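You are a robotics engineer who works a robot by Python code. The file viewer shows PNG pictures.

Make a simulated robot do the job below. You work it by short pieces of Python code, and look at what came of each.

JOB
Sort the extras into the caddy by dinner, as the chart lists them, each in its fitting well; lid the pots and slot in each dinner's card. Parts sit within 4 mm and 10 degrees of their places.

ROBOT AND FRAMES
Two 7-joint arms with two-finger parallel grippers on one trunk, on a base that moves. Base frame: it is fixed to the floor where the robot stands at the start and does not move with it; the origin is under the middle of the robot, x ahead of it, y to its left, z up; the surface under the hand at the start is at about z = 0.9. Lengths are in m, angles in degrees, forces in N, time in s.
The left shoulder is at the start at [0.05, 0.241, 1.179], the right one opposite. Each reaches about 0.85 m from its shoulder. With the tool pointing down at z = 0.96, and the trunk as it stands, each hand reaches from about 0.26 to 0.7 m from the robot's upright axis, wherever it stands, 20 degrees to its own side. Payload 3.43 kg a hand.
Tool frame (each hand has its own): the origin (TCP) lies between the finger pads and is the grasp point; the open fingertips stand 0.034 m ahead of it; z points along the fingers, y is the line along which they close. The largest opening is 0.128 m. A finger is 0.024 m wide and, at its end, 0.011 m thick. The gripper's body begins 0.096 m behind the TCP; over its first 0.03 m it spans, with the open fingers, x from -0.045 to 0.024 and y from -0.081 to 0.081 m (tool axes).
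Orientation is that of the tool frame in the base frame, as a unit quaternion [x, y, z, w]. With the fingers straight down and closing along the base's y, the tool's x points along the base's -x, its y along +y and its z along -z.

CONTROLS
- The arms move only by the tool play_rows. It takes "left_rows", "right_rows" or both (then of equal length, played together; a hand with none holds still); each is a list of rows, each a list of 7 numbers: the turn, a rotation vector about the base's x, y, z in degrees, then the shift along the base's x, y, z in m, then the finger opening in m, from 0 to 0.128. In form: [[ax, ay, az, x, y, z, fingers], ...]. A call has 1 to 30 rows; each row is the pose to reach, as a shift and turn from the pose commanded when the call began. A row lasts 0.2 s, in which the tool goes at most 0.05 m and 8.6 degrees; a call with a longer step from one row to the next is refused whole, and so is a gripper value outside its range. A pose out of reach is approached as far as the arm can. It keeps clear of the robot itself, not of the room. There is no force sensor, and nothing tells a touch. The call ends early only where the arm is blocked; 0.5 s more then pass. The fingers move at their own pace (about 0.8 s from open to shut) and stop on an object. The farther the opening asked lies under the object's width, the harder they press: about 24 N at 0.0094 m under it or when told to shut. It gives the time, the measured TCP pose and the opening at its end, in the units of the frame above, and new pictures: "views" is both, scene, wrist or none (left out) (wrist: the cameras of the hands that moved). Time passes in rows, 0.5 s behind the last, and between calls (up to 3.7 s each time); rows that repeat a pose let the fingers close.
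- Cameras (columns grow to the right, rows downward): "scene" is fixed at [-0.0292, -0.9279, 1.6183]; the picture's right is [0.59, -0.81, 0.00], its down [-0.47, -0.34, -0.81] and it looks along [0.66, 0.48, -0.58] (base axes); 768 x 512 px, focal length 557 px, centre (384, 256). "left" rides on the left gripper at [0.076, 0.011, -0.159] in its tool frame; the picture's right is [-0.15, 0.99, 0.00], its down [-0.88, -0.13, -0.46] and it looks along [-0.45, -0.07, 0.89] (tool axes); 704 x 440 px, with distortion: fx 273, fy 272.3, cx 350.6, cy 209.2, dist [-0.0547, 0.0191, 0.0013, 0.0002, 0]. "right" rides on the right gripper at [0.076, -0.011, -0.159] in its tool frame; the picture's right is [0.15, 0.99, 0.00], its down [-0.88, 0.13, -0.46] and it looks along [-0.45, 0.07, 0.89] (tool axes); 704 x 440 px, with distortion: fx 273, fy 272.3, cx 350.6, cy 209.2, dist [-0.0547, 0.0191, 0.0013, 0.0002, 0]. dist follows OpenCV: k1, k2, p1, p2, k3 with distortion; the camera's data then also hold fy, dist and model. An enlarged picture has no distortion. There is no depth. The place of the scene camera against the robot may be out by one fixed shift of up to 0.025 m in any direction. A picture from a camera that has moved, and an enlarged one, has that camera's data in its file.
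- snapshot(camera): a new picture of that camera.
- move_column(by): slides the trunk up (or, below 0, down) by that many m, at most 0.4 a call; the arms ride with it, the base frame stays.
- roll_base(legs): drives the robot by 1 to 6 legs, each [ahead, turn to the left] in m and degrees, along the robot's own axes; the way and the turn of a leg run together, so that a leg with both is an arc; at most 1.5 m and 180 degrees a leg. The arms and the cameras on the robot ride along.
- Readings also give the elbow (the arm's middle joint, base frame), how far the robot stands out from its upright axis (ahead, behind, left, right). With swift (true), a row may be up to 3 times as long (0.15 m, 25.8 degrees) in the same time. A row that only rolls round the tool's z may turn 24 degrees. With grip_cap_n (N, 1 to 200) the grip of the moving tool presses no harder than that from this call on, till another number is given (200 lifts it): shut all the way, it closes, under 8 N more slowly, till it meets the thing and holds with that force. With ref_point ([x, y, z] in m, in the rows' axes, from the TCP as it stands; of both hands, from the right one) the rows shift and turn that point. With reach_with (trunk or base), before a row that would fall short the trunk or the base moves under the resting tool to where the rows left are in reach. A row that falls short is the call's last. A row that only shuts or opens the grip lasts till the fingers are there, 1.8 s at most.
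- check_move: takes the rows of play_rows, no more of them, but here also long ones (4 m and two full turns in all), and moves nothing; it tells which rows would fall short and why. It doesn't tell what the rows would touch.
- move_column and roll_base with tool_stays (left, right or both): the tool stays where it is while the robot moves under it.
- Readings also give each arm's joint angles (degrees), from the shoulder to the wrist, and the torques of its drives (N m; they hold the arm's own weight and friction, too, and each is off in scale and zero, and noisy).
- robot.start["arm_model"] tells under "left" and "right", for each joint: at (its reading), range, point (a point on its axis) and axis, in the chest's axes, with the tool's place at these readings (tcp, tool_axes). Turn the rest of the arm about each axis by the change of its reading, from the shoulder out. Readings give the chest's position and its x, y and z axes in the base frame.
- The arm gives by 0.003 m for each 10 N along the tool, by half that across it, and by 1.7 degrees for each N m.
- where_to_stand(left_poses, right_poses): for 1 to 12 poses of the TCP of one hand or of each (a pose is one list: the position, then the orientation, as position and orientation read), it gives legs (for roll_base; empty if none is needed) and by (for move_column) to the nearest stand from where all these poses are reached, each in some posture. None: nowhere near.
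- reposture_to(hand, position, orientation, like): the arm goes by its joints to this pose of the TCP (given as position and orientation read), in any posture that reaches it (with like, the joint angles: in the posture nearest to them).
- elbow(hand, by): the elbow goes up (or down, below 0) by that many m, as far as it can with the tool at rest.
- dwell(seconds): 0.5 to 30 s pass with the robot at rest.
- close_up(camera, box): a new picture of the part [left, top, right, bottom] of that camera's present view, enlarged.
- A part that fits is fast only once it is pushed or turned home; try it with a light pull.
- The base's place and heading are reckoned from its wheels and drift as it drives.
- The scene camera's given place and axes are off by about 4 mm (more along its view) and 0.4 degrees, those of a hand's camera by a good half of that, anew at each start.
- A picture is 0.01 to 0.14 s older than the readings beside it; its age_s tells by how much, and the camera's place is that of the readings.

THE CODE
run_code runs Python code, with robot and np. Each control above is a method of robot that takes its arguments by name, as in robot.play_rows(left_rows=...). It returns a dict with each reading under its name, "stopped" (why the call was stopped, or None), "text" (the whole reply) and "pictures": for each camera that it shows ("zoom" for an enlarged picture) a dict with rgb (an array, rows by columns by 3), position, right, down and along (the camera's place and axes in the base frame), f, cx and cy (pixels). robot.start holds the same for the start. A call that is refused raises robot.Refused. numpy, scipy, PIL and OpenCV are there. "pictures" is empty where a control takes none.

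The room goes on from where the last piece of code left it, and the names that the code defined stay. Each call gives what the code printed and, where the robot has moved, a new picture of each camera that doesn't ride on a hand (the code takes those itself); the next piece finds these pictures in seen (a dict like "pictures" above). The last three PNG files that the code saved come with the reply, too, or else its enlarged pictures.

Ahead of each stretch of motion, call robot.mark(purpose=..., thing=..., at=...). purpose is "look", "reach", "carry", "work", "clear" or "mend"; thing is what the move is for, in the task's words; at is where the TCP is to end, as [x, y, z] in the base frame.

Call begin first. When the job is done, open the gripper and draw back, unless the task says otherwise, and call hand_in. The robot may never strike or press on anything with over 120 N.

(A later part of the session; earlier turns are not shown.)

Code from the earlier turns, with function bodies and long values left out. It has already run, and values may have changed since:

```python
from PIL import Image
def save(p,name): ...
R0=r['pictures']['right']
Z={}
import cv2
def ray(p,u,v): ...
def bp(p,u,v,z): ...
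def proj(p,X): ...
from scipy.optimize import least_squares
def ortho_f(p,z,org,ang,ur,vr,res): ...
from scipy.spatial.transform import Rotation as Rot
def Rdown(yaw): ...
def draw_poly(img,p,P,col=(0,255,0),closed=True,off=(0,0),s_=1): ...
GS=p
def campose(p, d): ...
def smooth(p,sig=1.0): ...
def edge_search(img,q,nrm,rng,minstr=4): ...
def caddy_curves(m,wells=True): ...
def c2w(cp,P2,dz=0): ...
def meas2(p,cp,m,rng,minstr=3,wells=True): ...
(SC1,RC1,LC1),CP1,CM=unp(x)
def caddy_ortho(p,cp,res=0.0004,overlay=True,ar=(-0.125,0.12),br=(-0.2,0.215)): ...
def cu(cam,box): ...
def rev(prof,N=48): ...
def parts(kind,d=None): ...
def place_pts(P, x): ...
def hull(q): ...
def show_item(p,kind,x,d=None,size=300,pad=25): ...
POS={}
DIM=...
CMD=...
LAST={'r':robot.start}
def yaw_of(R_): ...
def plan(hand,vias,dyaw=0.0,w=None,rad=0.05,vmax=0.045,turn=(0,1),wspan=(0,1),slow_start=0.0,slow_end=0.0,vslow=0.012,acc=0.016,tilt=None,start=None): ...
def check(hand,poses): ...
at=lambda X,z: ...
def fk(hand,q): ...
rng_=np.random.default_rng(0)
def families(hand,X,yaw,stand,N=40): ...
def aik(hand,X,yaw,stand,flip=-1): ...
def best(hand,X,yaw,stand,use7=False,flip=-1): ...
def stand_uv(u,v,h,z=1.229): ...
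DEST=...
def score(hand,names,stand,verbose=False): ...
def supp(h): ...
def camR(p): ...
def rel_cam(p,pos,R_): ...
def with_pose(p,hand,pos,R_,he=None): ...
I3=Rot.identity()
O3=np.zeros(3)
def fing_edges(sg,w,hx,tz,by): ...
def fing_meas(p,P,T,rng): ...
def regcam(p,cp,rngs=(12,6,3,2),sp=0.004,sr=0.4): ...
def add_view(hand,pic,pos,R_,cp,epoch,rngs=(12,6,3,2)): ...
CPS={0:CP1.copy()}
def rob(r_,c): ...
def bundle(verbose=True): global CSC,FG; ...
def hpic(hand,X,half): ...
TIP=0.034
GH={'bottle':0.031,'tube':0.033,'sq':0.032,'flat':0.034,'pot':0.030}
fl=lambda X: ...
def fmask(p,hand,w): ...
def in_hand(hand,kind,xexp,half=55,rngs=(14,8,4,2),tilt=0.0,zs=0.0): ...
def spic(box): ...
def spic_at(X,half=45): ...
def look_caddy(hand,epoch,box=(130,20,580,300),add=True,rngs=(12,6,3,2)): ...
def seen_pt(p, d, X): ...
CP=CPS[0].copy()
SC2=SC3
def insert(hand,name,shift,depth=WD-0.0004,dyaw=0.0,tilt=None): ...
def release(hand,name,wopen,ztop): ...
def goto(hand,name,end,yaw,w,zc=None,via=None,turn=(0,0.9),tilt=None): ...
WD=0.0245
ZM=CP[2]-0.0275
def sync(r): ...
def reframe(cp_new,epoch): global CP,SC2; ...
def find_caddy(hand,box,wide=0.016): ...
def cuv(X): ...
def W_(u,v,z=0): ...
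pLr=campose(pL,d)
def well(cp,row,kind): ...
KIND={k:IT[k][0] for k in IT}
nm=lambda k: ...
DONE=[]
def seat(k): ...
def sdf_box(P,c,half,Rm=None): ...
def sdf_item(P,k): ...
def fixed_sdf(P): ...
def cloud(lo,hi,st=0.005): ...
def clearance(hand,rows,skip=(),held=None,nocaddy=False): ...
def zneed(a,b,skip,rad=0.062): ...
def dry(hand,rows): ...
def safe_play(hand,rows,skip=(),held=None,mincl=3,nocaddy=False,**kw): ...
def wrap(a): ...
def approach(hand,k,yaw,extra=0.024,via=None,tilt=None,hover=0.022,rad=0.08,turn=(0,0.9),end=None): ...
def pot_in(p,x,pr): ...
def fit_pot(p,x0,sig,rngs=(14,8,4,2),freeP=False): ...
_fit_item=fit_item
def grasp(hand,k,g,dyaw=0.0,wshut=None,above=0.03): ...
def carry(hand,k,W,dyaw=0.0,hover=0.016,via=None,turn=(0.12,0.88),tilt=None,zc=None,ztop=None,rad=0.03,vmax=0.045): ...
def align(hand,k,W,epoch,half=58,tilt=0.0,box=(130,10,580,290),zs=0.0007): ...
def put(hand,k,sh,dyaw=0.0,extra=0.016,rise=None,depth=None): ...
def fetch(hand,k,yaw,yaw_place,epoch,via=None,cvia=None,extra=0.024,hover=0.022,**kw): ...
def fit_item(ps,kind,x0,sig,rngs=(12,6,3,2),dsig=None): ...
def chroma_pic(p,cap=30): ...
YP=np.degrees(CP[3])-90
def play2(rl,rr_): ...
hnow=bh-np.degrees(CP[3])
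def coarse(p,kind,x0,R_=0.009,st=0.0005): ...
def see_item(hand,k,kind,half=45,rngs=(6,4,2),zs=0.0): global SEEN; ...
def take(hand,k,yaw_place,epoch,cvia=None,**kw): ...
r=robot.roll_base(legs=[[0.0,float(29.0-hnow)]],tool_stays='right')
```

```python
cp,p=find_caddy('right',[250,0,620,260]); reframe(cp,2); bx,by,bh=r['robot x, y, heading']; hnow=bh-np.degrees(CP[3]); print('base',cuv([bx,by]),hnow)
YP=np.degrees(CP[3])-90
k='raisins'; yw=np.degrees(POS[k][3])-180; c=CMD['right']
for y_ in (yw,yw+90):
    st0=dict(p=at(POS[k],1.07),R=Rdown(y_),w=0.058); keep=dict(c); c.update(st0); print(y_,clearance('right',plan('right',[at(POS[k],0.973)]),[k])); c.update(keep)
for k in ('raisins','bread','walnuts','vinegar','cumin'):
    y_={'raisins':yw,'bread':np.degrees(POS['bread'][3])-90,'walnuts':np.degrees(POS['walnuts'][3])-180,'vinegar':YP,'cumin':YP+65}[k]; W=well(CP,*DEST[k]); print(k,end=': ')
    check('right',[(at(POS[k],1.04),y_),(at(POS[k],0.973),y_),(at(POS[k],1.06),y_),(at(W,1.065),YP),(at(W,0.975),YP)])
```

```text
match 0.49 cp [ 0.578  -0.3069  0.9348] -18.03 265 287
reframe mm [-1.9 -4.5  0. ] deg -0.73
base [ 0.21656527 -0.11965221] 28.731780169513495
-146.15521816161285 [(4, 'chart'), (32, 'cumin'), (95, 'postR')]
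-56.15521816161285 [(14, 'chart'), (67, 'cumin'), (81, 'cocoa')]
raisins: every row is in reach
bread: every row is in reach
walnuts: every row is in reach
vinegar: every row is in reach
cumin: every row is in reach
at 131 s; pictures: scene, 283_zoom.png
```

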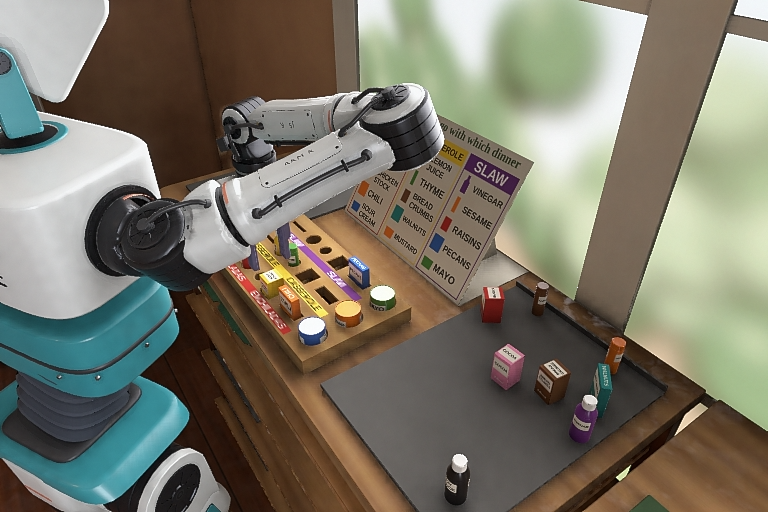

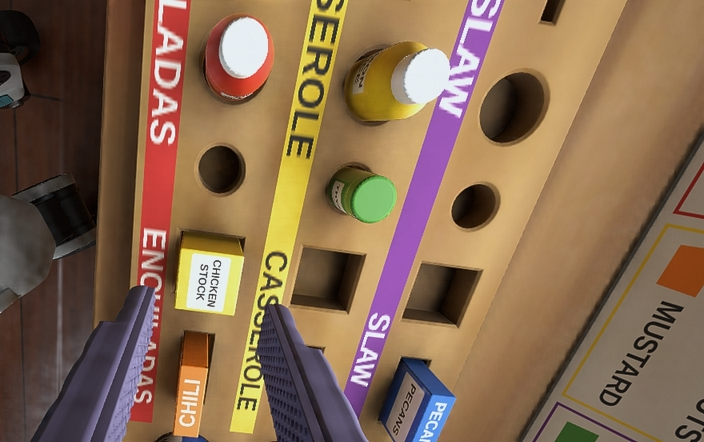

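```python
def S2f(): return dict(SC2,f=556.9,cx=383.5,cy=255.5,rgb=seen['scene']['rgb'])
def chart_corners(u=0.932,v=-0.117,z=1.03,hw=0.216,hh=0.153,lean=31.5,yaw=-2.1):
    Rm=Rot.from_euler('z',CP[3]+np.radians(yaw))*Rot.from_euler('y',lean,degrees=True)
    return W_(u,v,z)+Rm.apply([[0,hw,-hh],[0,-hw,-hh],[0,-hw,hh],[0,hw,hh]])
A0=Z['s_left.png']
pz=dict(SC2,f=556.9*2.226,cx=(384-(440-172.5))*2.226-0.5,cy=(256-80)*2.226-0.5)
obs=np.array([(172,293),(425,503),(594,183),(285,30)],float)
def rr(y): C_=chart_corners(y[0],y[1],y[2],y[3],y[4],y[5],y[6]); return np.r_[(proj(pz,C_)-obs).ravel(),(C_[:2,2]-(ZM-0.002))/0.0005]
s=least_squares(rr,[0.932,-0.117,1.03,0.216,0.153,31.5,-2.1],x_scale=[.01,.01,.01,.01,.01,1,1]); print(s.x.round(3),s.fun.round(1)); CH=s.x
print([np.r_[cuv(q),q[2]].round(3).tolist() for q in chart_corners(*CH)])
c=CMD['right']; sn=with_pose(robot.snapshot(camera='right')['pictures']['right'],'right',c['p'],c['R']); im=sn['rgb'].copy(); C_=chart_corners(*CH)
for i in range(4):
    for q in proj(sn,np.linspace(C_[i],C_[(i+1)%4],40)):
        if np.abs(q).max()<2000: cv2.circle(im,(int(q[0]),int(q[1])),1,(0,255,0),-1)
Image.fromarray(im).save('a.png')
for q in [(1400+715,820+128),(1400+960,820+292)]: print('postR base',cuv(bp(SC2,*q,ZM-0.004)).round(3))
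```

```text
[ 0.924 -0.125  1.035  0.21   0.15  29.74  -1.543] [-0.3 -0.1  0.3  0.1 -0.3 -0.1  0.3  0.  -0.  -0. ]
[[0.855, 0.087, 0.905], [0.844, -0.333, 0.905], [0.993, -0.337, 1.165], [1.004, 0.083, 1.165]]
postR base [ 1.038 -0.452]
postR base [ 1.035 -0.563]
at 131 s; pictures: a.png
```

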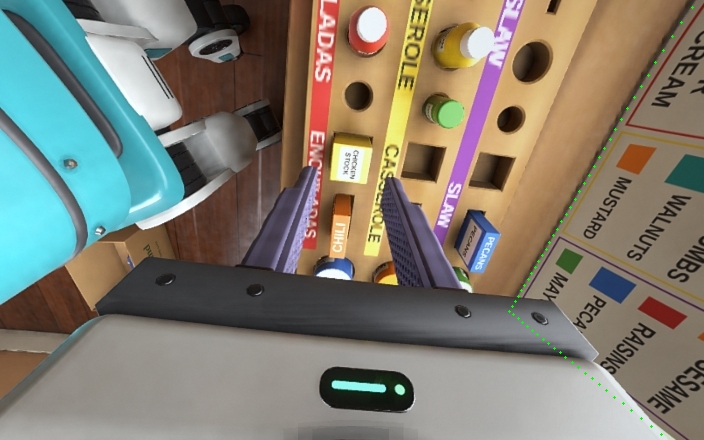

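```python
pt=with_pose({k_:R0[k_] for k_ in('f','fy','cx','cy','dist')},'right',O3,I3)
for q in [(147,257),(548,300),(96,305),(597,355),(100,316),(590,361)]:
    o,d=ray(pt,*q); print(q,[(o+d*(xx-o[0])/d[0]).round(4).tolist() for xx in (0.018,0.024)])
def fixed_sdf(P):
    Rz=Rot.from_euler('z',CP[3]); Rc=Rot.from_euler('z',CP[3]-np.radians(1.6)); o={}
    o['chart']=sdf_box(P,W_(0.9255,-0.125,1.034),np.array([0.002,0.211,0.151]),(Rc*Rot.from_euler('y',29.8,degrees=True)).as_matrix())
    o['postR']=sdf_box(P,W_(1.085,-0.507,1.3),np.array([0.05,0.06,0.5]),Rz.as_matrix())
    o['postL']=sdf_box(P,W_(1.115,0.45,1.3),np.array([0.05,0.08,0.5]),Rz.as_matrix())
    o['window']=sdf_box(P,W_(1.17,0,1.3),np.array([0.1,1,0.5]),Rc.as_matrix())
    o['caddy']=sdf_box(P,W_(0.634,-0.107,CP[2]-0.016),np.array([0.114,0.2,0.016]),Rz.as_matrix())
    return o
ps=dict(GS); st=robot.start
im=cv2.resize(GS['rgb'],None,fx=2,fy=2,interpolation=cv2.INTER_CUBIC)
for z in (-0.085,-0.096,-0.135):
    draw_poly(im,GS,np.array([0.3886,-0.3268,1.2095])+Rdown(0).apply([[0.02,0.066,z],[-0.02,0.066,z],[-0.02,-0.066,z],[0.02,-0.066,z]]),(0,255,0),s_=2)
Image.fromarray(im[150:750,350:1100]).resize((1125,900)).save('a.png')
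```

```text
(147, 257) [[0.018, -0.0681, -0.092], [0.024, -0.0625, -0.0988]]
(548, 300) [[0.018, 0.0685, -0.0914], [0.024, 0.0607, -0.0982]]
(96, 305) [[0.018, -0.068, -0.112], [0.024, -0.0624, -0.1168]]
(597, 355) [[0.018, 0.0693, -0.1125], [0.024, 0.0614, -0.1172]]
(100, 316) [[0.018, -0.0646, -0.1151], [0.024, -0.0593, -0.1195]]
(590, 361) [[0.018, 0.0653, -0.1146], [0.024, 0.0577, -0.1191]]
at 131 s; pictures: a.png
```

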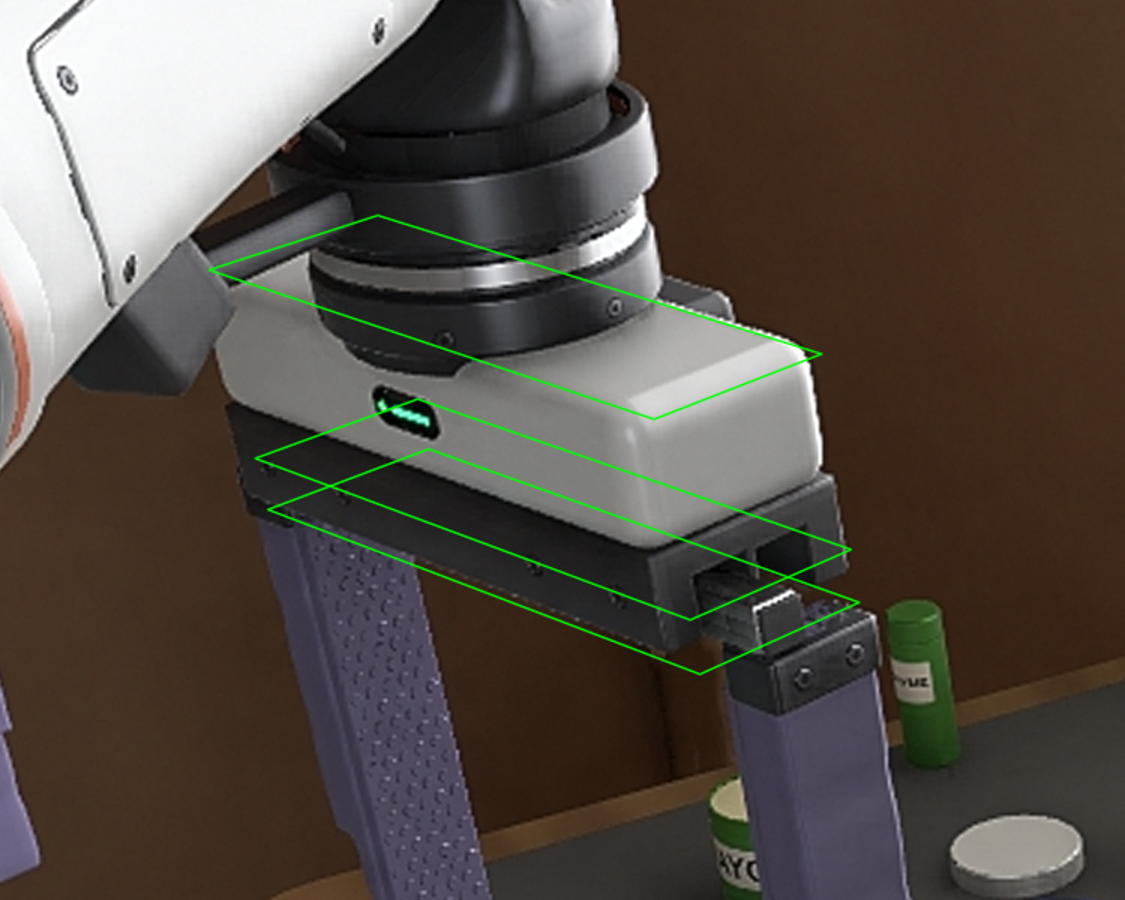

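```python
BODY=np.vstack([cloud((-0.024,-0.066,-0.15),(0.024,0.066,-0.094),0.008),cloud((-0.046,-0.03,-0.15),(-0.024,0.03,-0.096),0.01),cloud((0.055,-0.035,-0.2),(0.105,0.035,-0.135),0.012),rev([(0.045,z) for z in np.arange(-0.29,-0.14,0.02)],20)])
FING=np.vstack([cloud((-0.0125,0,0.0),(0.0125,0.011,0.034)),cloud((-0.0125,0,-0.094),(0.0125,0.018,0.0),0.007)])
GH['sq']=0.035
approach('right','raisins',np.degrees(POS['raisins'][3])-90)
sh,dy=take('right','raisins',YP,2,cvia=[W_(0.76,-0.30)],turn=(0.25,0.9))
```

```text
clearance [(14, 'chart'), (22, 'pecans'), (25, 'raisins')]
right rows 12 t=134.1 stopped=None cmd=[ 0.7108 -0.6415  1.0207] yaw=-56.2  read-cmd mm=[-1.4 -1.3  0.1] deg=[ 0.36 -0.06  0.1 ] w=0.0576 q=[118, 74, -120, 76, -82, 89, -114] elbow=[ 0.41 -0.68  1.26]
raisins seen [ 0.7119 -0.6403  0.9067] yaw 34.2 diff mm [1.1 1.3 0. ] 0.4 (168, 179)
  clearance [(9, 'chart'), (68, 'cumin'), (83, 'cocoa')] own [(9, 'chart')]
right rows 5 t=135.9 stopped=None cmd=[ 0.7119 -0.6403  0.9758] yaw=-55.8  read-cmd mm=[1.  0.1 0.4] deg=[ 0.41 -0.21  0.11] w=0.0334 q=[115, 74, -125, 76, -80, 81, -114] elbow=[ 0.42 -0.68  1.26]
  clearance [(12, 'pecans'), (16, 'caddy'), (16, 'chart')]
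right rows 13 t=139.0 stopped=None cmd=[ 0.6481 -0.3297  1.0194] yaw=-108.0  read-cmd mm=[-0.2 -0.1  0.1] deg=[ 0.07 -0.09  0.21] w=0.0330 q=[117, 49, -118, 108, -76, 78, -8] elbow=[ 0.5  -0.59  1.32]
caddy view: cam corr mm [-0.2 -0.6 -1.7] deg [-0.   -0.04  0.09] inliers 213 271
in hand: base in tool mm [ 0.3 -0.  68.5] dyaw 0.0 tilt [0. 0.] (96, 104)
well seen-model mm [-0.1  0.6  1.7] item seen-model [0.  0.3 0.7] needed shift mm [ -0.1   0.3 -14.9] yaw -0.1
at 139 s; pictures: scene, b.png, a.png
```

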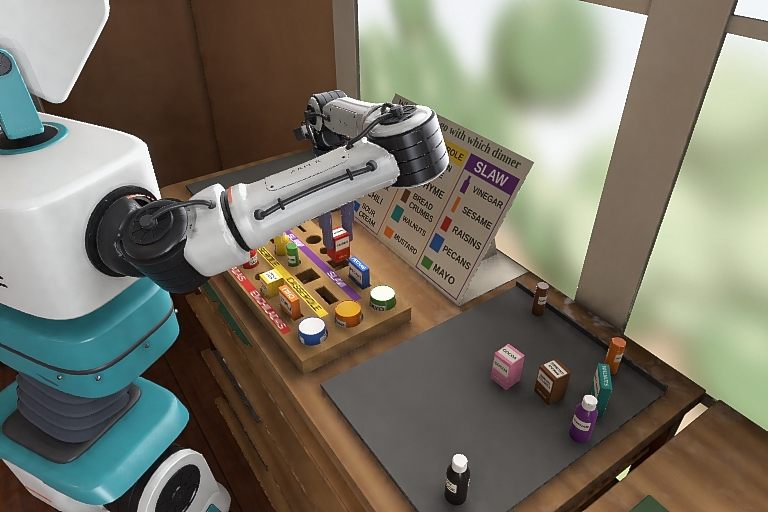

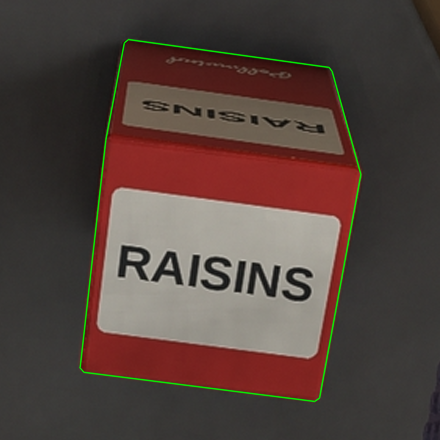

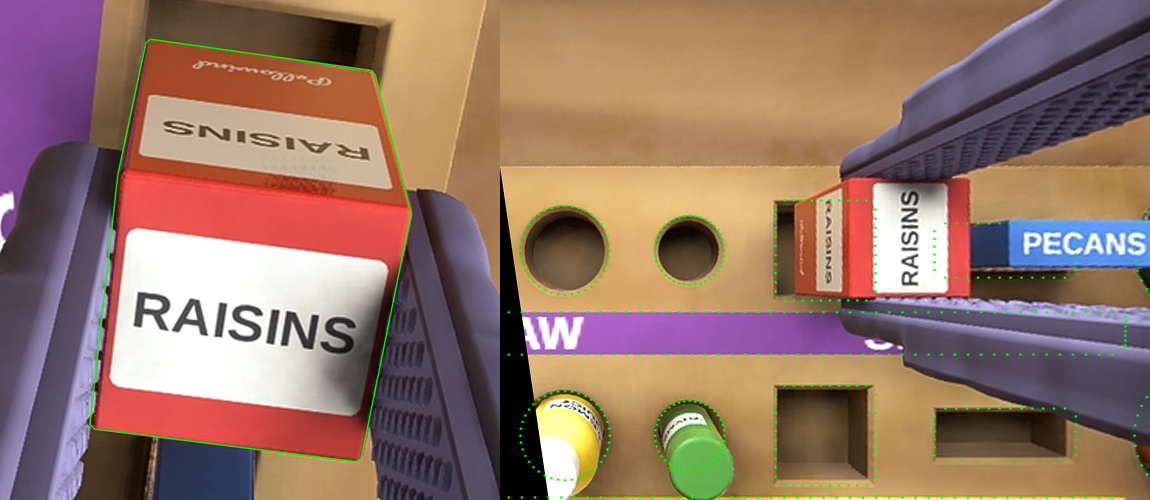

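```python
put('right','raisins',np.array([sh[0],sh[1],-0.0153]))
GH['sq']=0.033
approach('right','bread',np.degrees(POS['bread'][3])-90,extra=0.02)
sh,dy=take('right','bread',YP,2)
```

```text
right rows 5 t=140.4 stopped=None cmd=[ 0.648  -0.3293  0.9799] yaw=-108.0  read-cmd mm=[ 0.3 -0.5 -0.8] deg=[0.   0.   0.31] w=0.0330 q=[112, 48, -120, 109, -80, 73, -7] elbow=[ 0.51 -0.58  1.3 ]
right rows 4 t=142.1 stopped=None cmd=[ 0.648  -0.3293  1.0158] yaw=-108.0  read-cmd mm=[ 0.2 -1.2 -0.1] deg=[ 0.07 -0.09  0.31] w=0.0500 q=[116, 49, -117, 108, -77, 78, -8] elbow=[ 0.5  -0.59  1.31]
  clearance [(16, 'pecans'), (16, 'raisins'), (22, 'bread')]
right rows 14 t=145.2 stopped=None cmd=[ 0.6013 -0.8022  1.0207] yaw=-116.2  read-cmd mm=[ 0.6 -1.6  0.5] deg=[ 0.18 -0.29  0.07] w=0.0544 q=[118, 96, -107, 71, -96, 99, -78] elbow=[ 0.32 -0.71  1.21]
bread seen [ 0.6011 -0.803   0.9067] yaw -26.5 diff mm [-0.2 -0.8  0. ] -0.3 (116, 145)
  clearance [(20, 'walnuts'), (29, 'cocoa'), (54, 'vinegar')] own [(10, 'bread')]
right rows 5 t=147.1 stopped=None cmd=[ 0.6011 -0.803   0.9738] yaw=-116.5  read-cmd mm=[-0.  -0.4 -0.6] deg=[-0.13 -0.22  0.08] w=0.0331 q=[113, 96, -112, 71, -93, 90, -77] elbow=[ 0.31 -0.71  1.21]
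  clearance [(16, 'caddy'), (16, 'pecans'), (22, 'cocoa')]
right rows 16 t=150.7 stopped=None cmd=[ 0.5776 -0.3068  1.0174] yaw=-108.0  read-cmd mm=[-1.7 -0.2 -2. ] deg=[ 0.45 -0.24  0.21] w=0.0331 q=[110, 52, -107, 123, -80, 82, 7] elbow=[ 0.5  -0.6   1.29]
caddy view: cam corr mm [-1.4 -1.1 -1.2] deg [ 0.19 -0.13  0.2 ] inliers 218 256
in hand: base in tool mm [ 0.5  0.2 70.7] dyaw 0.4 tilt [0. 0.] (79, 91)
well seen-model mm [0.6 0.4 1.5] item seen-model [ 0.4  0.4 -3.5] needed shift mm [  0.2  -0.  -11. ] yaw -0.6
at 151 s; pictures: scene, p.png, b.png, a.png
```

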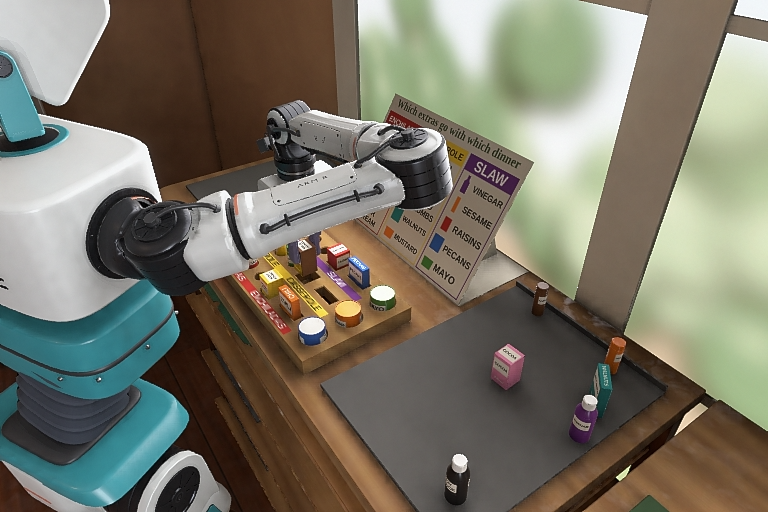

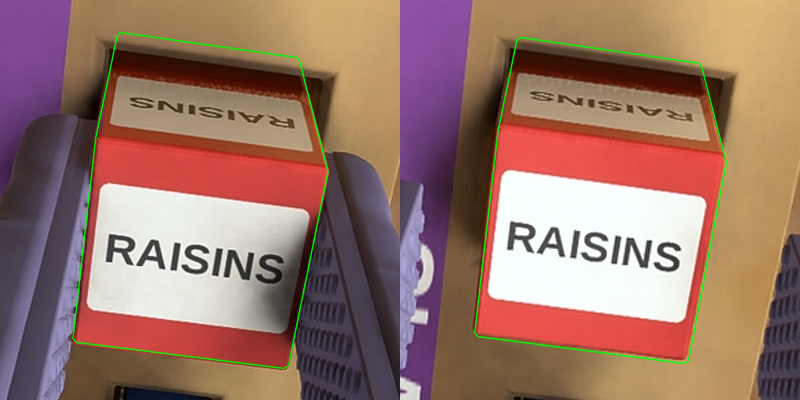

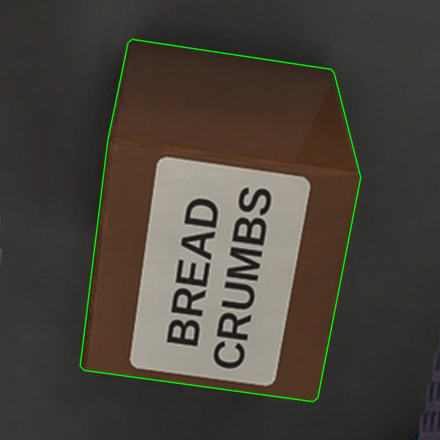

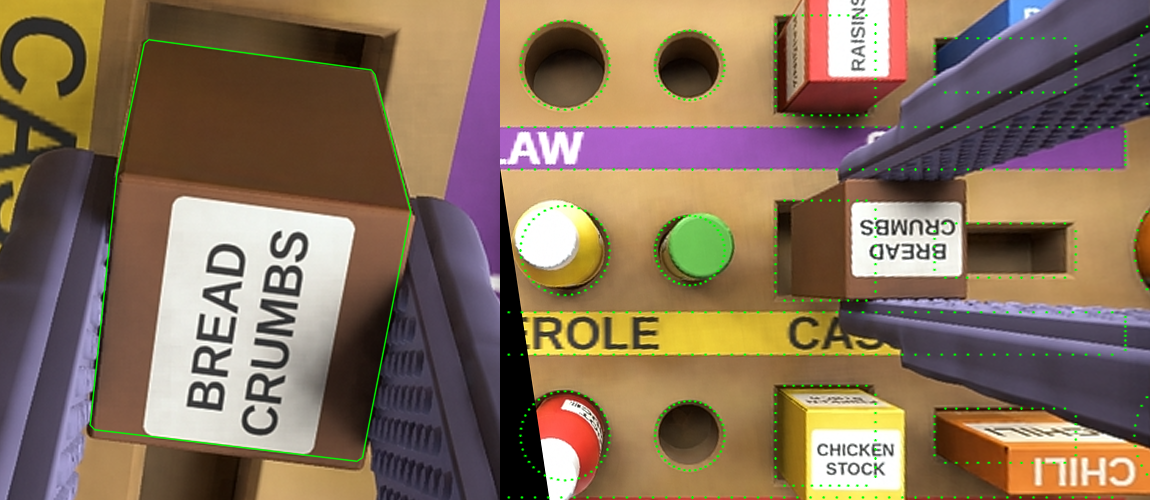

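```python
def refit(hand,k,W,epoch,dz=0.0):
    kind=KIND[k]; c=CMD[hand]; ph=hpic(hand,POS[k][:3]+[0,0,DIM[kind][1]*0.55],60); ph['mask']=fmask(ph,hand,LAST['r'][hand+'_width']); out=[]
    for dx in (-0.002,-0.001,0,0.001,0.002,0.003):
        x0=POS[k].copy(); x0[:3]+=c['R'].apply([dx,0,0])+[0,0,dz]
        x,_,st_=_fit_item([ph],kind,x0,[0.001,0.001,0.0002,0],(4,2)); out.append((st_[0],x,st_))
    _,x,st_=max(out,key=lambda o:o[0]); print('refit in tool',(c['R'].inv().apply(x[:3]-c['p'])*1000).round(1),[(o[2],round(float(c['R'].inv().apply(o[1][:3]-c['p'])[0]*1000),1)) for o in out])
    Image.fromarray(show_item(ph,kind,x,size=500)).save('c.png')
    p,pp,d=look_caddy(hand,epoch,add=False); sh=seen_pt(p,d,W)-x[:3]; print('shift',(sh*1000).round(1)); return sh
sh=refit('right','bread',well(CP,*DEST['bread']),2,dz=0.0005)
assert np.linalg.norm(sh[:2])<0.002
put('right','bread',sh,dyaw=-0.2)
approach('right','walnuts',np.degrees(POS['walnuts'][3])-180)
sh,dy=take('right','walnuts',YP,2)
```

```text
refit in tool [ 1.5  0.  66.7] [((15, 15), -0.2), ((29, 30), 1.2), ((100, 102), 1.5), ((102, 104), 1.5), ((101, 104), 1.5), ((42, 45), 2.8)]
caddy view: cam corr mm [-1.4 -0.9 -1.2] deg [ 0.15 -0.13  0.2 ] inliers 208 246
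shift [  0.1  -1.1 -15.1]
right rows 5 t=152.1 stopped=None cmd=[ 0.5777 -0.3079  0.9782] yaw=-108.2  read-cmd mm=[ 0.7 -0.5 -0.9] deg=[ 0.02 -0.41  0.  ] w=0.0331 q=[105, 51, -109, 123, -86, 79, 8] elbow=[ 0.51 -0.59  1.27]
right rows 4 t=154.0 stopped=None cmd=[ 0.5777 -0.3079  1.0158] yaw=-108.2  read-cmd mm=[ 0.5  0.5 -0.7] deg=[ 0.02 -0.41  0.09] w=0.0500 q=[110, 52, -107, 123, -81, 82, 8] elbow=[ 0.5  -0.6   1.29]
  clearance [(16, 'bread'), (24, 'walnuts'), (25, 'pecans')]
right rows 16 t=157.6 stopped=None cmd=[ 0.6249 -0.8693  1.0282] yaw=-156.7  read-cmd mm=[-1.3  0.5  0.2] deg=[-0.2  -0.16  0.28] w=0.0402 q=[103, 83, -96, 41, -94, 96, -55] elbow=[ 0.38 -0.69  1.24]
walnuts seen [ 0.6239 -0.8691  0.9067] yaw 23.1 diff mm [-0.9  0.2  0. ] -0.1 (160, 171)
  clearance [(37, 'vinegar'), (57, 'sesame'), (78, 'postR')] own [(12, 'walnuts')]
right rows 5 t=159.4 stopped=None cmd=[ 0.6239 -0.8691  0.9748] yaw=-156.9  read-cmd mm=[ 0.5  1.  -0.9] deg=[-0.29 -0.29  0.43] w=0.0149 q=[94, 84, -99, 42, -86, 87, -54] elbow=[ 0.37 -0.7   1.23]
  clearance [(14, 'cocoa'), (16, 'caddy'), (22, 'mustard')]
right rows 16 t=163.0 stopped=None cmd=[ 0.5554 -0.3751  1.0184] yaw=-108.0  read-cmd mm=[-0.3 -0.6 -1.9] deg=[ 0.2  -0.28 -0.04] w=0.0149 q=[102, 68, -96, 131, -84, 90, 1] elbow=[ 0.45 -0.66  1.25]
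caddy view: cam corr mm [ 4.3  6.4 -1.8] deg [-1.03  1.05 -0.36] inliers 142 189
in hand: base in tool mm [-0.7  1.5 67.1] dyaw 3.4 tilt [0. 0.] (31, 73)
well seen-model mm [ 0.7 -2.1  0. ] item seen-model [ 1.2 -1.2  1.1] needed shift mm [ -0.6  -0.9 -17. ] yaw -3.1
at 163 s; pictures: scene, p.png, b.png, a.png
```

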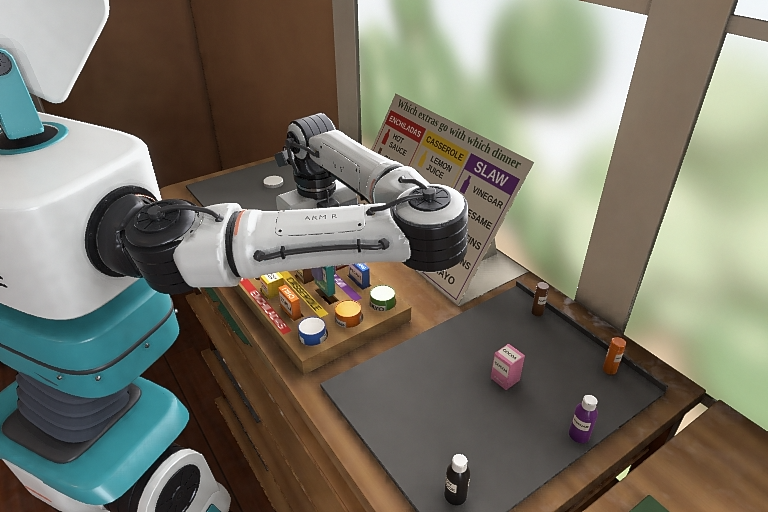

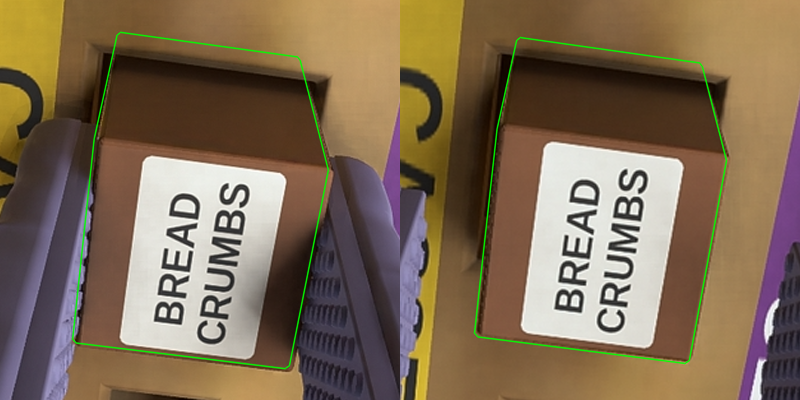

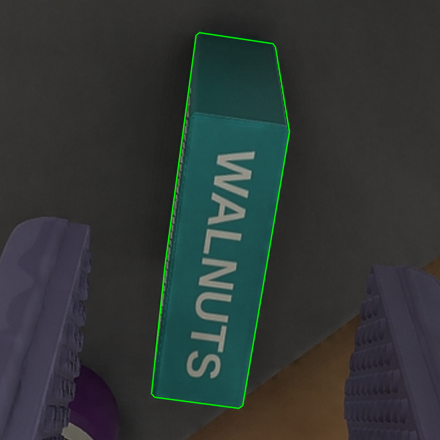

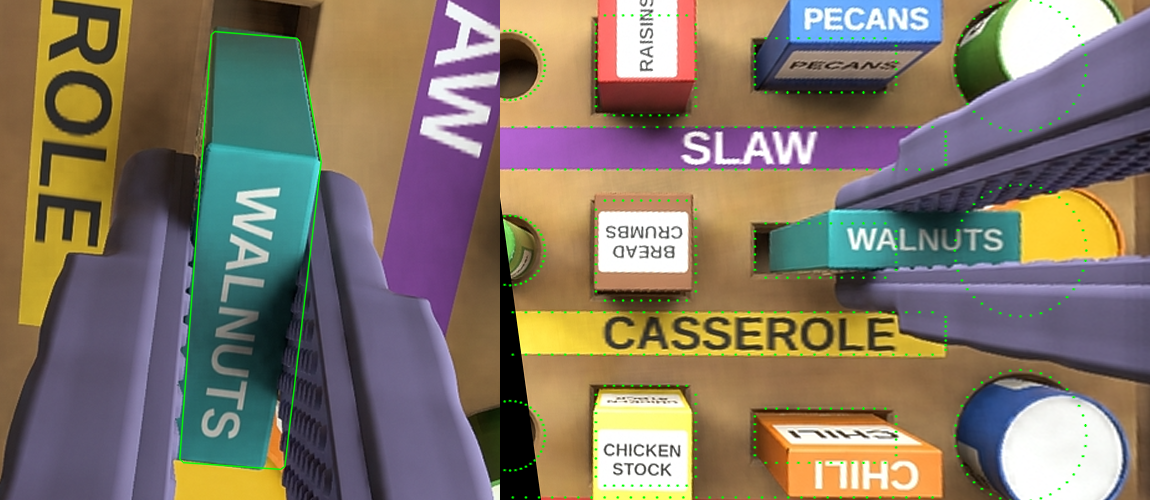

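```python
# lettering edge points from the top-down view taken earlier (epoch 1)
res=0.0002; ar,br=(-0.125,0.12),(-0.2,0.215); Tm=ortho_f(pLr,CPS[1][2],CPS[1][:2],np.degrees(CPS[1][3]),ar,br,res)
Tg=cv2.GaussianBlur(cv2.cvtColor(Tm,cv2.COLOR_RGB2GRAY).astype(np.float32),(0,0),1.5); gx=cv2.Sobel(Tg,cv2.CV_32F,1,0)/8; gy=cv2.Sobel(Tg,cv2.CV_32F,0,1)/8
ed=cv2.Canny(Tg.astype(np.uint8),40,80)>0; I,J=np.nonzero(ed); A_=ar[1]-I*res; B_=br[1]-J*res
keep=np.zeros(len(I),bool)
for r_ in (-1,0,1): keep|=(np.abs(A_-(r_*CM['pitch']+CM['ds']))<0.0062)&(B_<CM['sb0']-0.003)&(B_>CM['sb1']+0.003)&((r_>-1)|(B_<0.04))
gm=np.hypot(gx[I,J],gy[I,J]); keep&=(gm>8)&(np.abs(gx[I,J])>0.6*gm); idx=np.nonzero(keep)[0]; idx=rng_.choice(idx,min(900,len(idx)),replace=False)
q=np.c_[J[idx],I[idx]].astype(float); nr=np.c_[gx[I,J][idx],gy[I,J][idx]]/gm[idx,None]; e,ok,_=edge_search(Tg,q,nr,1.5,3)
LP=np.c_[ar[1]-e[ok,1]*res,br[1]-e[ok,0]*res]; LN=np.c_[-nr[ok,1],-nr[ok,0]]; print(len(LP))   # LN: towards brighter
def occl_mask(p,hand,held=None):
    m=fmask(p,hand,LAST['r'][hand+'_width']).astype(np.uint8); c=CMD[hand]
    P=np.array([[0.025,-0.068,-0.094],[0.025,0.068,-0.094],[0.025,0.068,-0.118],[0.025,-0.068,-0.118],[-0.03,0.068,-0.094],[-0.03,-0.068,-0.094]])
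    cv2.fillConvexPoly(m,np.round(hull(proj(p,c['p']+c['R'].apply(P)))[0]).astype(np.int32),1)
    for k in POS:
        if k in DONE or k==held:
            for P in parts(KIND[k]):
                W=place_pts(P*[1.06,1.06,1.02],POS[k]); W[:,2]=np.maximum(W[:,2],CP[2])
                if (((W-p['position'])@p['along'])>0.03).all(): cv2.fillConvexPoly(m,np.clip(np.round(hull(proj(p,W))[0]),-5000,5000).astype(np.int32),1)
    return cv2.dilate(m,np.ones((9,9)))>0
def reg2(p,mask,R_=0.005,sp=0.002,sr=0.15):
    P,T=caddy_curves(CM); per=len(P)//3; wk=np.array(['strip']*136+['card']*30+['bottle']*40+['tube']*40+['sq']*40+['flat']*36+['pot']*40); assert len(wk)==per
    use=np.concatenate([np.array([(row,w) not in [DEST[k] for k in DONE] for w in wk]) for row in('ench','cass','slaw')])
    W=c2w(CP,P); WL=c2w(CP,LP); H,Wd=mask.shape
    def vis(q): i=np.round(q).astype(int); ins=(i[:,0]>4)&(i[:,0]<Wd-5)&(i[:,1]>4)&(i[:,1]<H-5); i=np.clip(i,0,[Wd-1,H-1]); return ins&~mask[i[:,1],i[:,0]]
    def letters(pp):
        q=proj(pp,WL); tt=proj(pp,c2w(CP,LP+1e-4*np.c_[-LN[:,1],LN[:,0]]))-q; tt/=np.linalg.norm(tt,axis=1)[:,None]; nr=np.c_[-tt[:,1],tt[:,0]]
        sg=np.sign(((proj(pp,c2w(CP,LP+1e-4*LN))-q)*nr).sum(1)); return q,nr*sg[:,None]
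    G=cv2.GaussianBlur(cv2.cvtColor(p['rgb'],cv2.COLOR_RGB2GRAY).astype(np.float32),(0,0),0.8); Gx=cv2.Sobel(G,cv2.CV_32F,1,0)/8; Gy=cv2.Sobel(G,cv2.CV_32F,0,1)/8
    q0,n0=letters(p); v0=vis(q0); best_=(-1e9,None); g=np.arange(-R_,R_+1e-9,0.0005)
    for a in g:
        for b in g:
            q=proj(p,WL[v0]-[a,b,0]).astype(np.float32); s_=np.clip(cv2.remap(Gx,q[None,:,0],q[None,:,1],1)[0]*n0[v0,0]+cv2.remap(Gy,q[None,:,0],q[None,:,1],1)[0]*n0[v0,1],-15,15).mean()
            if s_>best_[0]: best_=(s_,(a,b))
    d=np.r_[best_[1],0,0,0,0]
    for rng in (4,2.5,2):
        pp=campose(p,d); pp['_sm1']=smooth(p); e,nr,ok=meas2(pp,CP,CM,rng,5,True); ok&=use&vis(proj(pp,W))
        q,nl=letters(pp); el,okl,_=edge_search(G,q,nl,min(rng,2),5); okl&=vis(q); ef=el.astype(np.float32)
        okl&=(cv2.remap(Gx,ef[None,:,0],ef[None,:,1],1)[0]*nl[:,0]+cv2.remap(Gy,ef[None,:,0],ef[None,:,1],1)[0]*nl[:,1])>0
        f=lambda d: np.r_[rob(((proj(campose(p,d),W)-e)*nr).sum(1)[ok],0.5)*0.5,rob(((proj(campose(p,d),WL)-el)*nl).sum(1)[okl],0.5)*0.3,d[:3]/sp,d[3:]/np.radians(sr)]
        d=least_squares(f,d,x_scale=1e-3).x
    pp=campose(p,d); r1=np.abs(((proj(pp,W)-e)*nr).sum(1)[ok]); r2=np.abs(((proj(pp,WL)-el)*nl).sum(1)[okl])
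    return pp,d,((r1<0.8).sum(),len(r1),(r2<0.8).sum(),len(r2),round(float(best_[0]),1))
HELD={'left':None,'right':None}
def look_caddy(hand,epoch=None,box=(130,10,580,290),add=False,held=None):
    c=CMD[hand]; p=with_pose(cu(hand,box),hand,c['p'],c['R']); pp,d,st_=reg2(p,occl_mask(p,hand,held or HELD[hand]))
    print('caddy view: cam corr mm',(d[:3]*1000).round(1),'deg',np.degrees(d[3:]).round(2),[float(s_) for s_ in st_]); return p,pp,d
def align(hand,k,W,epoch,dz=0.0,box=(130,10,580,290)):
    kind=KIND[k]; c=CMD[hand]; p,pp,d=look_caddy(hand,box=box,held=k); Wv=seen_pt(p,d,W)
    ph=hpic(hand,POS[k][:3]+[0,0,DIM[kind][1]*0.55],60); ph['mask']=fmask(ph,hand,LAST['r'][hand+'_width']); out=[]
    ex=c['R'].apply([1,0,0]); ex[2]=0
    for dx in (-0.002,-0.001,0,0.001,0.002,0.003):
        x0=POS[k].copy(); x0[:3]+=ex*dx+[0,0,dz]
        x,_,st_=_fit_item([ph],kind,x0,[0.001,0.001,0.0003,0],(4,2)); out.append((st_[0],x,st_))
    _,x,st_=max(out,key=lambda o:o[0]); sh=Wv-x[:3]; dy=(np.degrees(CP[3]-d[5]-x[3])+45)%90-45
    print('in tool',(c['R'].inv().apply(x[:3]-c['p'])*1000).round(1),st_,'well seen-model',((Wv-W)*1000).round(1),'item seen-model',((x-POS[k])[:3]*1000).round(1),'needed shift mm',(sh*1000).round(1),'yaw %.1f'%dy)
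    a=((W-CP[:3])@[np.cos(CP[3]),np.sin(CP[3]),0]); b=((W-CP[:3])@[-np.sin(CP[3]),np.cos(CP[3]),0])
    o=caddy_ortho(pp,CP,0.0004,ar=(a-0.1,a+0.1004),br=(b-0.13,b+0.13))[:500]
    Image.fromarray(np.hstack([show_item(ph,kind,x,size=500),o])).save('a.png'); return sh,dy
sh,dy=align('right','walnuts',well(CP,*DEST['walnuts']),2,dz=0.0007)
```

```text
899
caddy view: cam corr mm [-1.2 -0.1 -1.9] deg [ 0.04 -0.07 -0.1 ] [136.0, 137.0, 462.0, 505.0, 14.8]
in tool [-0.1 -0.1 66. ] (62, 73) well seen-model [ 1.  -0.1  2. ] item seen-model [-0.1 -0.   2.1] needed shift mm [  1.1  -0.  -16.1] yaw 0.1
at 163 s; pictures: a.png
```

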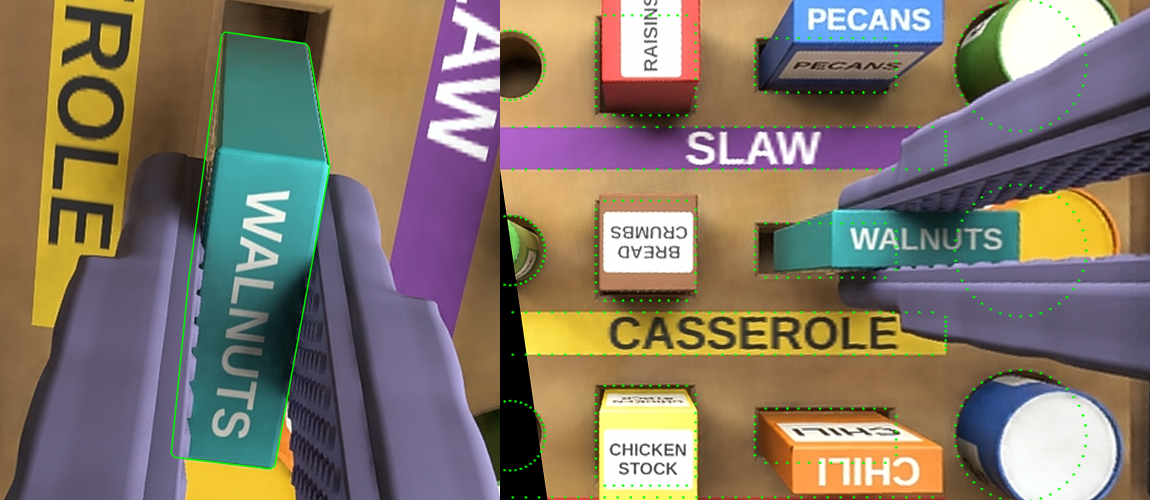

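```python
put('right','walnuts',np.array([0.0009,0.0,-0.0157]),dyaw=0.1)
approach('right','vinegar',YP)
sh,dy=take('right','vinegar',YP,2)
```

```text
right rows 5 t=164.4 stopped=None cmd=[ 0.5563 -0.3751  0.9785] yaw=-107.9  read-cmd mm=[-0.3  0.8 -0.3] deg=[ 0.2  -0.28 -0.14] w=0.0149 q=[96, 68, -99, 131, -91, 86, 1] elbow=[ 0.45 -0.66  1.24]
right rows 5 t=166.2 stopped=None cmd=[ 0.5563 -0.3751  1.0233] yaw=-107.9  read-cmd mm=[-0.5 -0.8 -0.8] deg=[ 0.04 -0.25  0.37] w=0.0318 q=[104, 68, -98, 130, -83, 90, 0] elbow=[ 0.45 -0.66  1.25]
  clearance [(15, 'walnuts'), (22, 'vinegar'), (29, 'pecans')]
right rows 14 t=169.4 stopped=None cmd=[ 0.5538 -0.8688  1.0432] yaw=-108.0  read-cmd mm=[-0.2  0.8 -0.4] deg=[ 0.29 -0.21  0.31] w=0.0537 q=[98, 98, -83, 60, -98, 102, -100] elbow=[ 0.3  -0.71  1.22]
vinegar seen [ 0.5528 -0.8698  0.9067] yaw 0.0 diff mm [-1. -1.  0.] 0.0 (64, 94)
  clearance [(99, 'sesame'), (112, 'cocoa'), (154, 'soy')] own [(12, 'vinegar')]
right rows 6 t=171.4 stopped=None cmd=[ 0.5528 -0.8698  0.9718] yaw=-108.0  read-cmd mm=[ 0.2 -0.5  0.1] deg=[-0.12 -0.23  0.21] w=0.0287 q=[91, 99, -94, 61, -89, 88, -99] elbow=[ 0.3  -0.72  1.22]
  clearance [(14, 'pecans'), (16, 'caddy'), (21, 'raisins')]
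right rows 20 t=175.8 stopped=None cmd=[ 0.6803 -0.2306  1.0154] yaw=-108.0  read-cmd mm=[-2.7 -1.1 -0.3] deg=[-0.12 -0.23  0.21] w=0.0287 q=[92, 33, -88, 93, -88, 93, -1] elbow=[ 0.56 -0.51  1.23]
caddy view: cam corr mm [-2.3 -1.2 -1. ] deg [ 0.03 -0.06  0.12] [162.0, 175.0, 283.0, 290.0, 14.9]
in tool [ 2.3  0.1 64.6] (72, 81) well seen-model [1.9 1.1 1.1] item seen-model [0.8 2.2 0.5] needed shift mm [  1.1  -1.1 -15.4] yaw -18.2
at 176 s; pictures: scene, p.png, b.png, a.png
```

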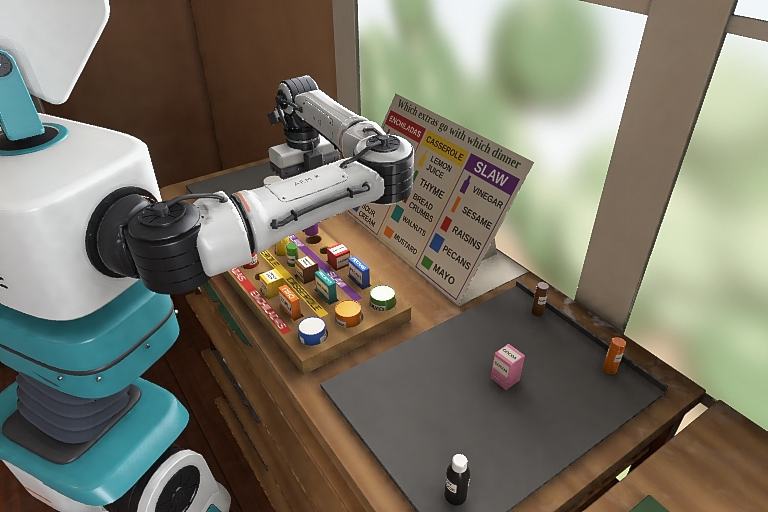

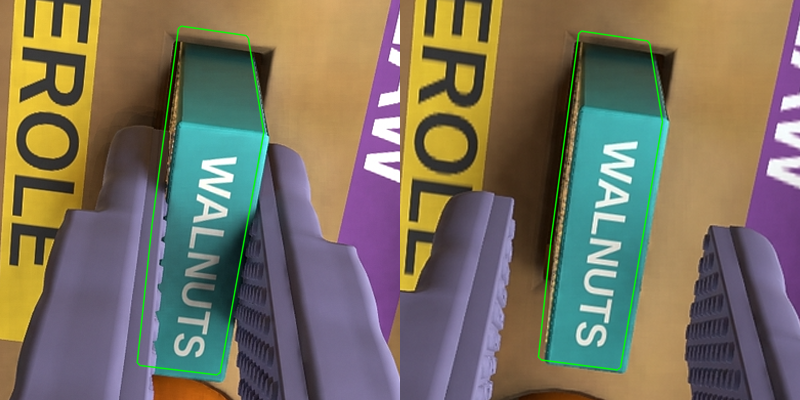

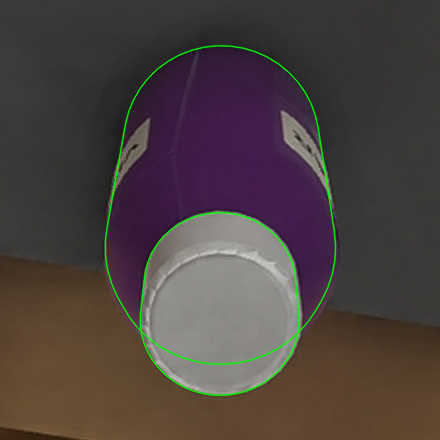

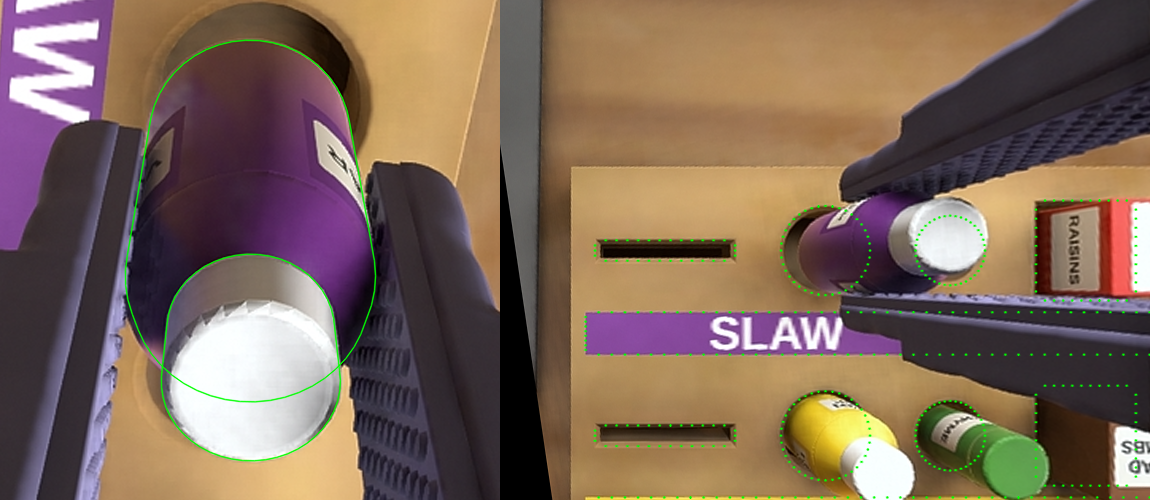

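```python
put('right','vinegar',np.array([0.0002,-0.0016,-0.0155]))
approach('right','cumin',np.degrees(CP[3])-27,via=[W_(0.80,-0.36,1.035)],rad=0.15,turn=(0.0,0.85))
sh,dy=take('right','cumin',YP,2,turn=(0.2,0.9))
```

```text
right rows 5 t=177.3 stopped=None cmd=[ 0.6805 -0.2322  0.9757] yaw=-108.0  read-cmd mm=[-0.2 -1.2 -0.8] deg=[-0.12 -0.23  0.21] w=0.0287 q=[88, 34, -90, 93, -92, 89, -2] elbow=[ 0.56 -0.5   1.22]
right rows 5 t=178.8 stopped=None cmd=[ 0.6805 -0.2322  1.0383] yaw=-108.0  read-cmd mm=[-1.   0.1 -1.2] deg=[-0.05 -0.32  0.21] w=0.0456 q=[94, 33, -86, 92, -87, 95, -2] elbow=[ 0.56 -0.51  1.24]
  clearance [(15, 'vinegar'), (19, 'chart'), (25, 'cumin')]
right rows 14 t=182.2 stopped=None cmd=[ 0.7731 -0.7078  1.0284] yaw=-45.0  read-cmd mm=[0.7 0.3 0.8] deg=[ 0.21 -0.09  0.  ] w=0.0456 q=[95, 59, -88, 36, -93, 96, -147] elbow=[ 0.49 -0.63  1.24]
cumin seen [ 0.7732 -0.7076  0.9067] yaw 0.0 diff mm [0.1 0.2 0. ] 0.0 (82, 95)
  clearance [(27, 'chart'), (36, 'postR'), (53, 'window')] own [(12, 'cumin')]
right rows 5 t=184.0 stopped=None cmd=[ 0.7732 -0.7076  0.9738] yaw=-45.0  read-cmd mm=[-0.  -1.  -1.3] deg=[ 0.17 -0.19  0.  ] w=0.0209 q=[87, 60, -87, 38, -91, 89, -147] elbow=[ 0.48 -0.63  1.21]
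  clearance [(16, 'caddy'), (23, 'chart'), (24, 'hot')]
right rows 18 t=187.9 stopped=None cmd=[ 0.524  -0.2322  1.0174] yaw=-108.0  read-cmd mm=[-3.1 -1.3 -0.1] deg=[0.   0.   0.37] w=0.0209 q=[96, 38, -90, 126, -84, 90, 27] elbow=[ 0.55 -0.53  1.25]
caddy view: cam corr mm [-2.7 -0.8  0.5] deg [ 0.   -0.01  0.22] [177.0, 182.0, 353.0, 366.0, 14.9]
in tool [ 0.5 -0.  66.3] (54, 60) well seen-model [ 2.4  0.9 -0.5] item seen-model [0.2 0.5 0.9] needed shift mm [  2.2   0.4 -17.4] yaw 44.7
at 188 s; pictures: scene, p.png, b.png, a.png
```

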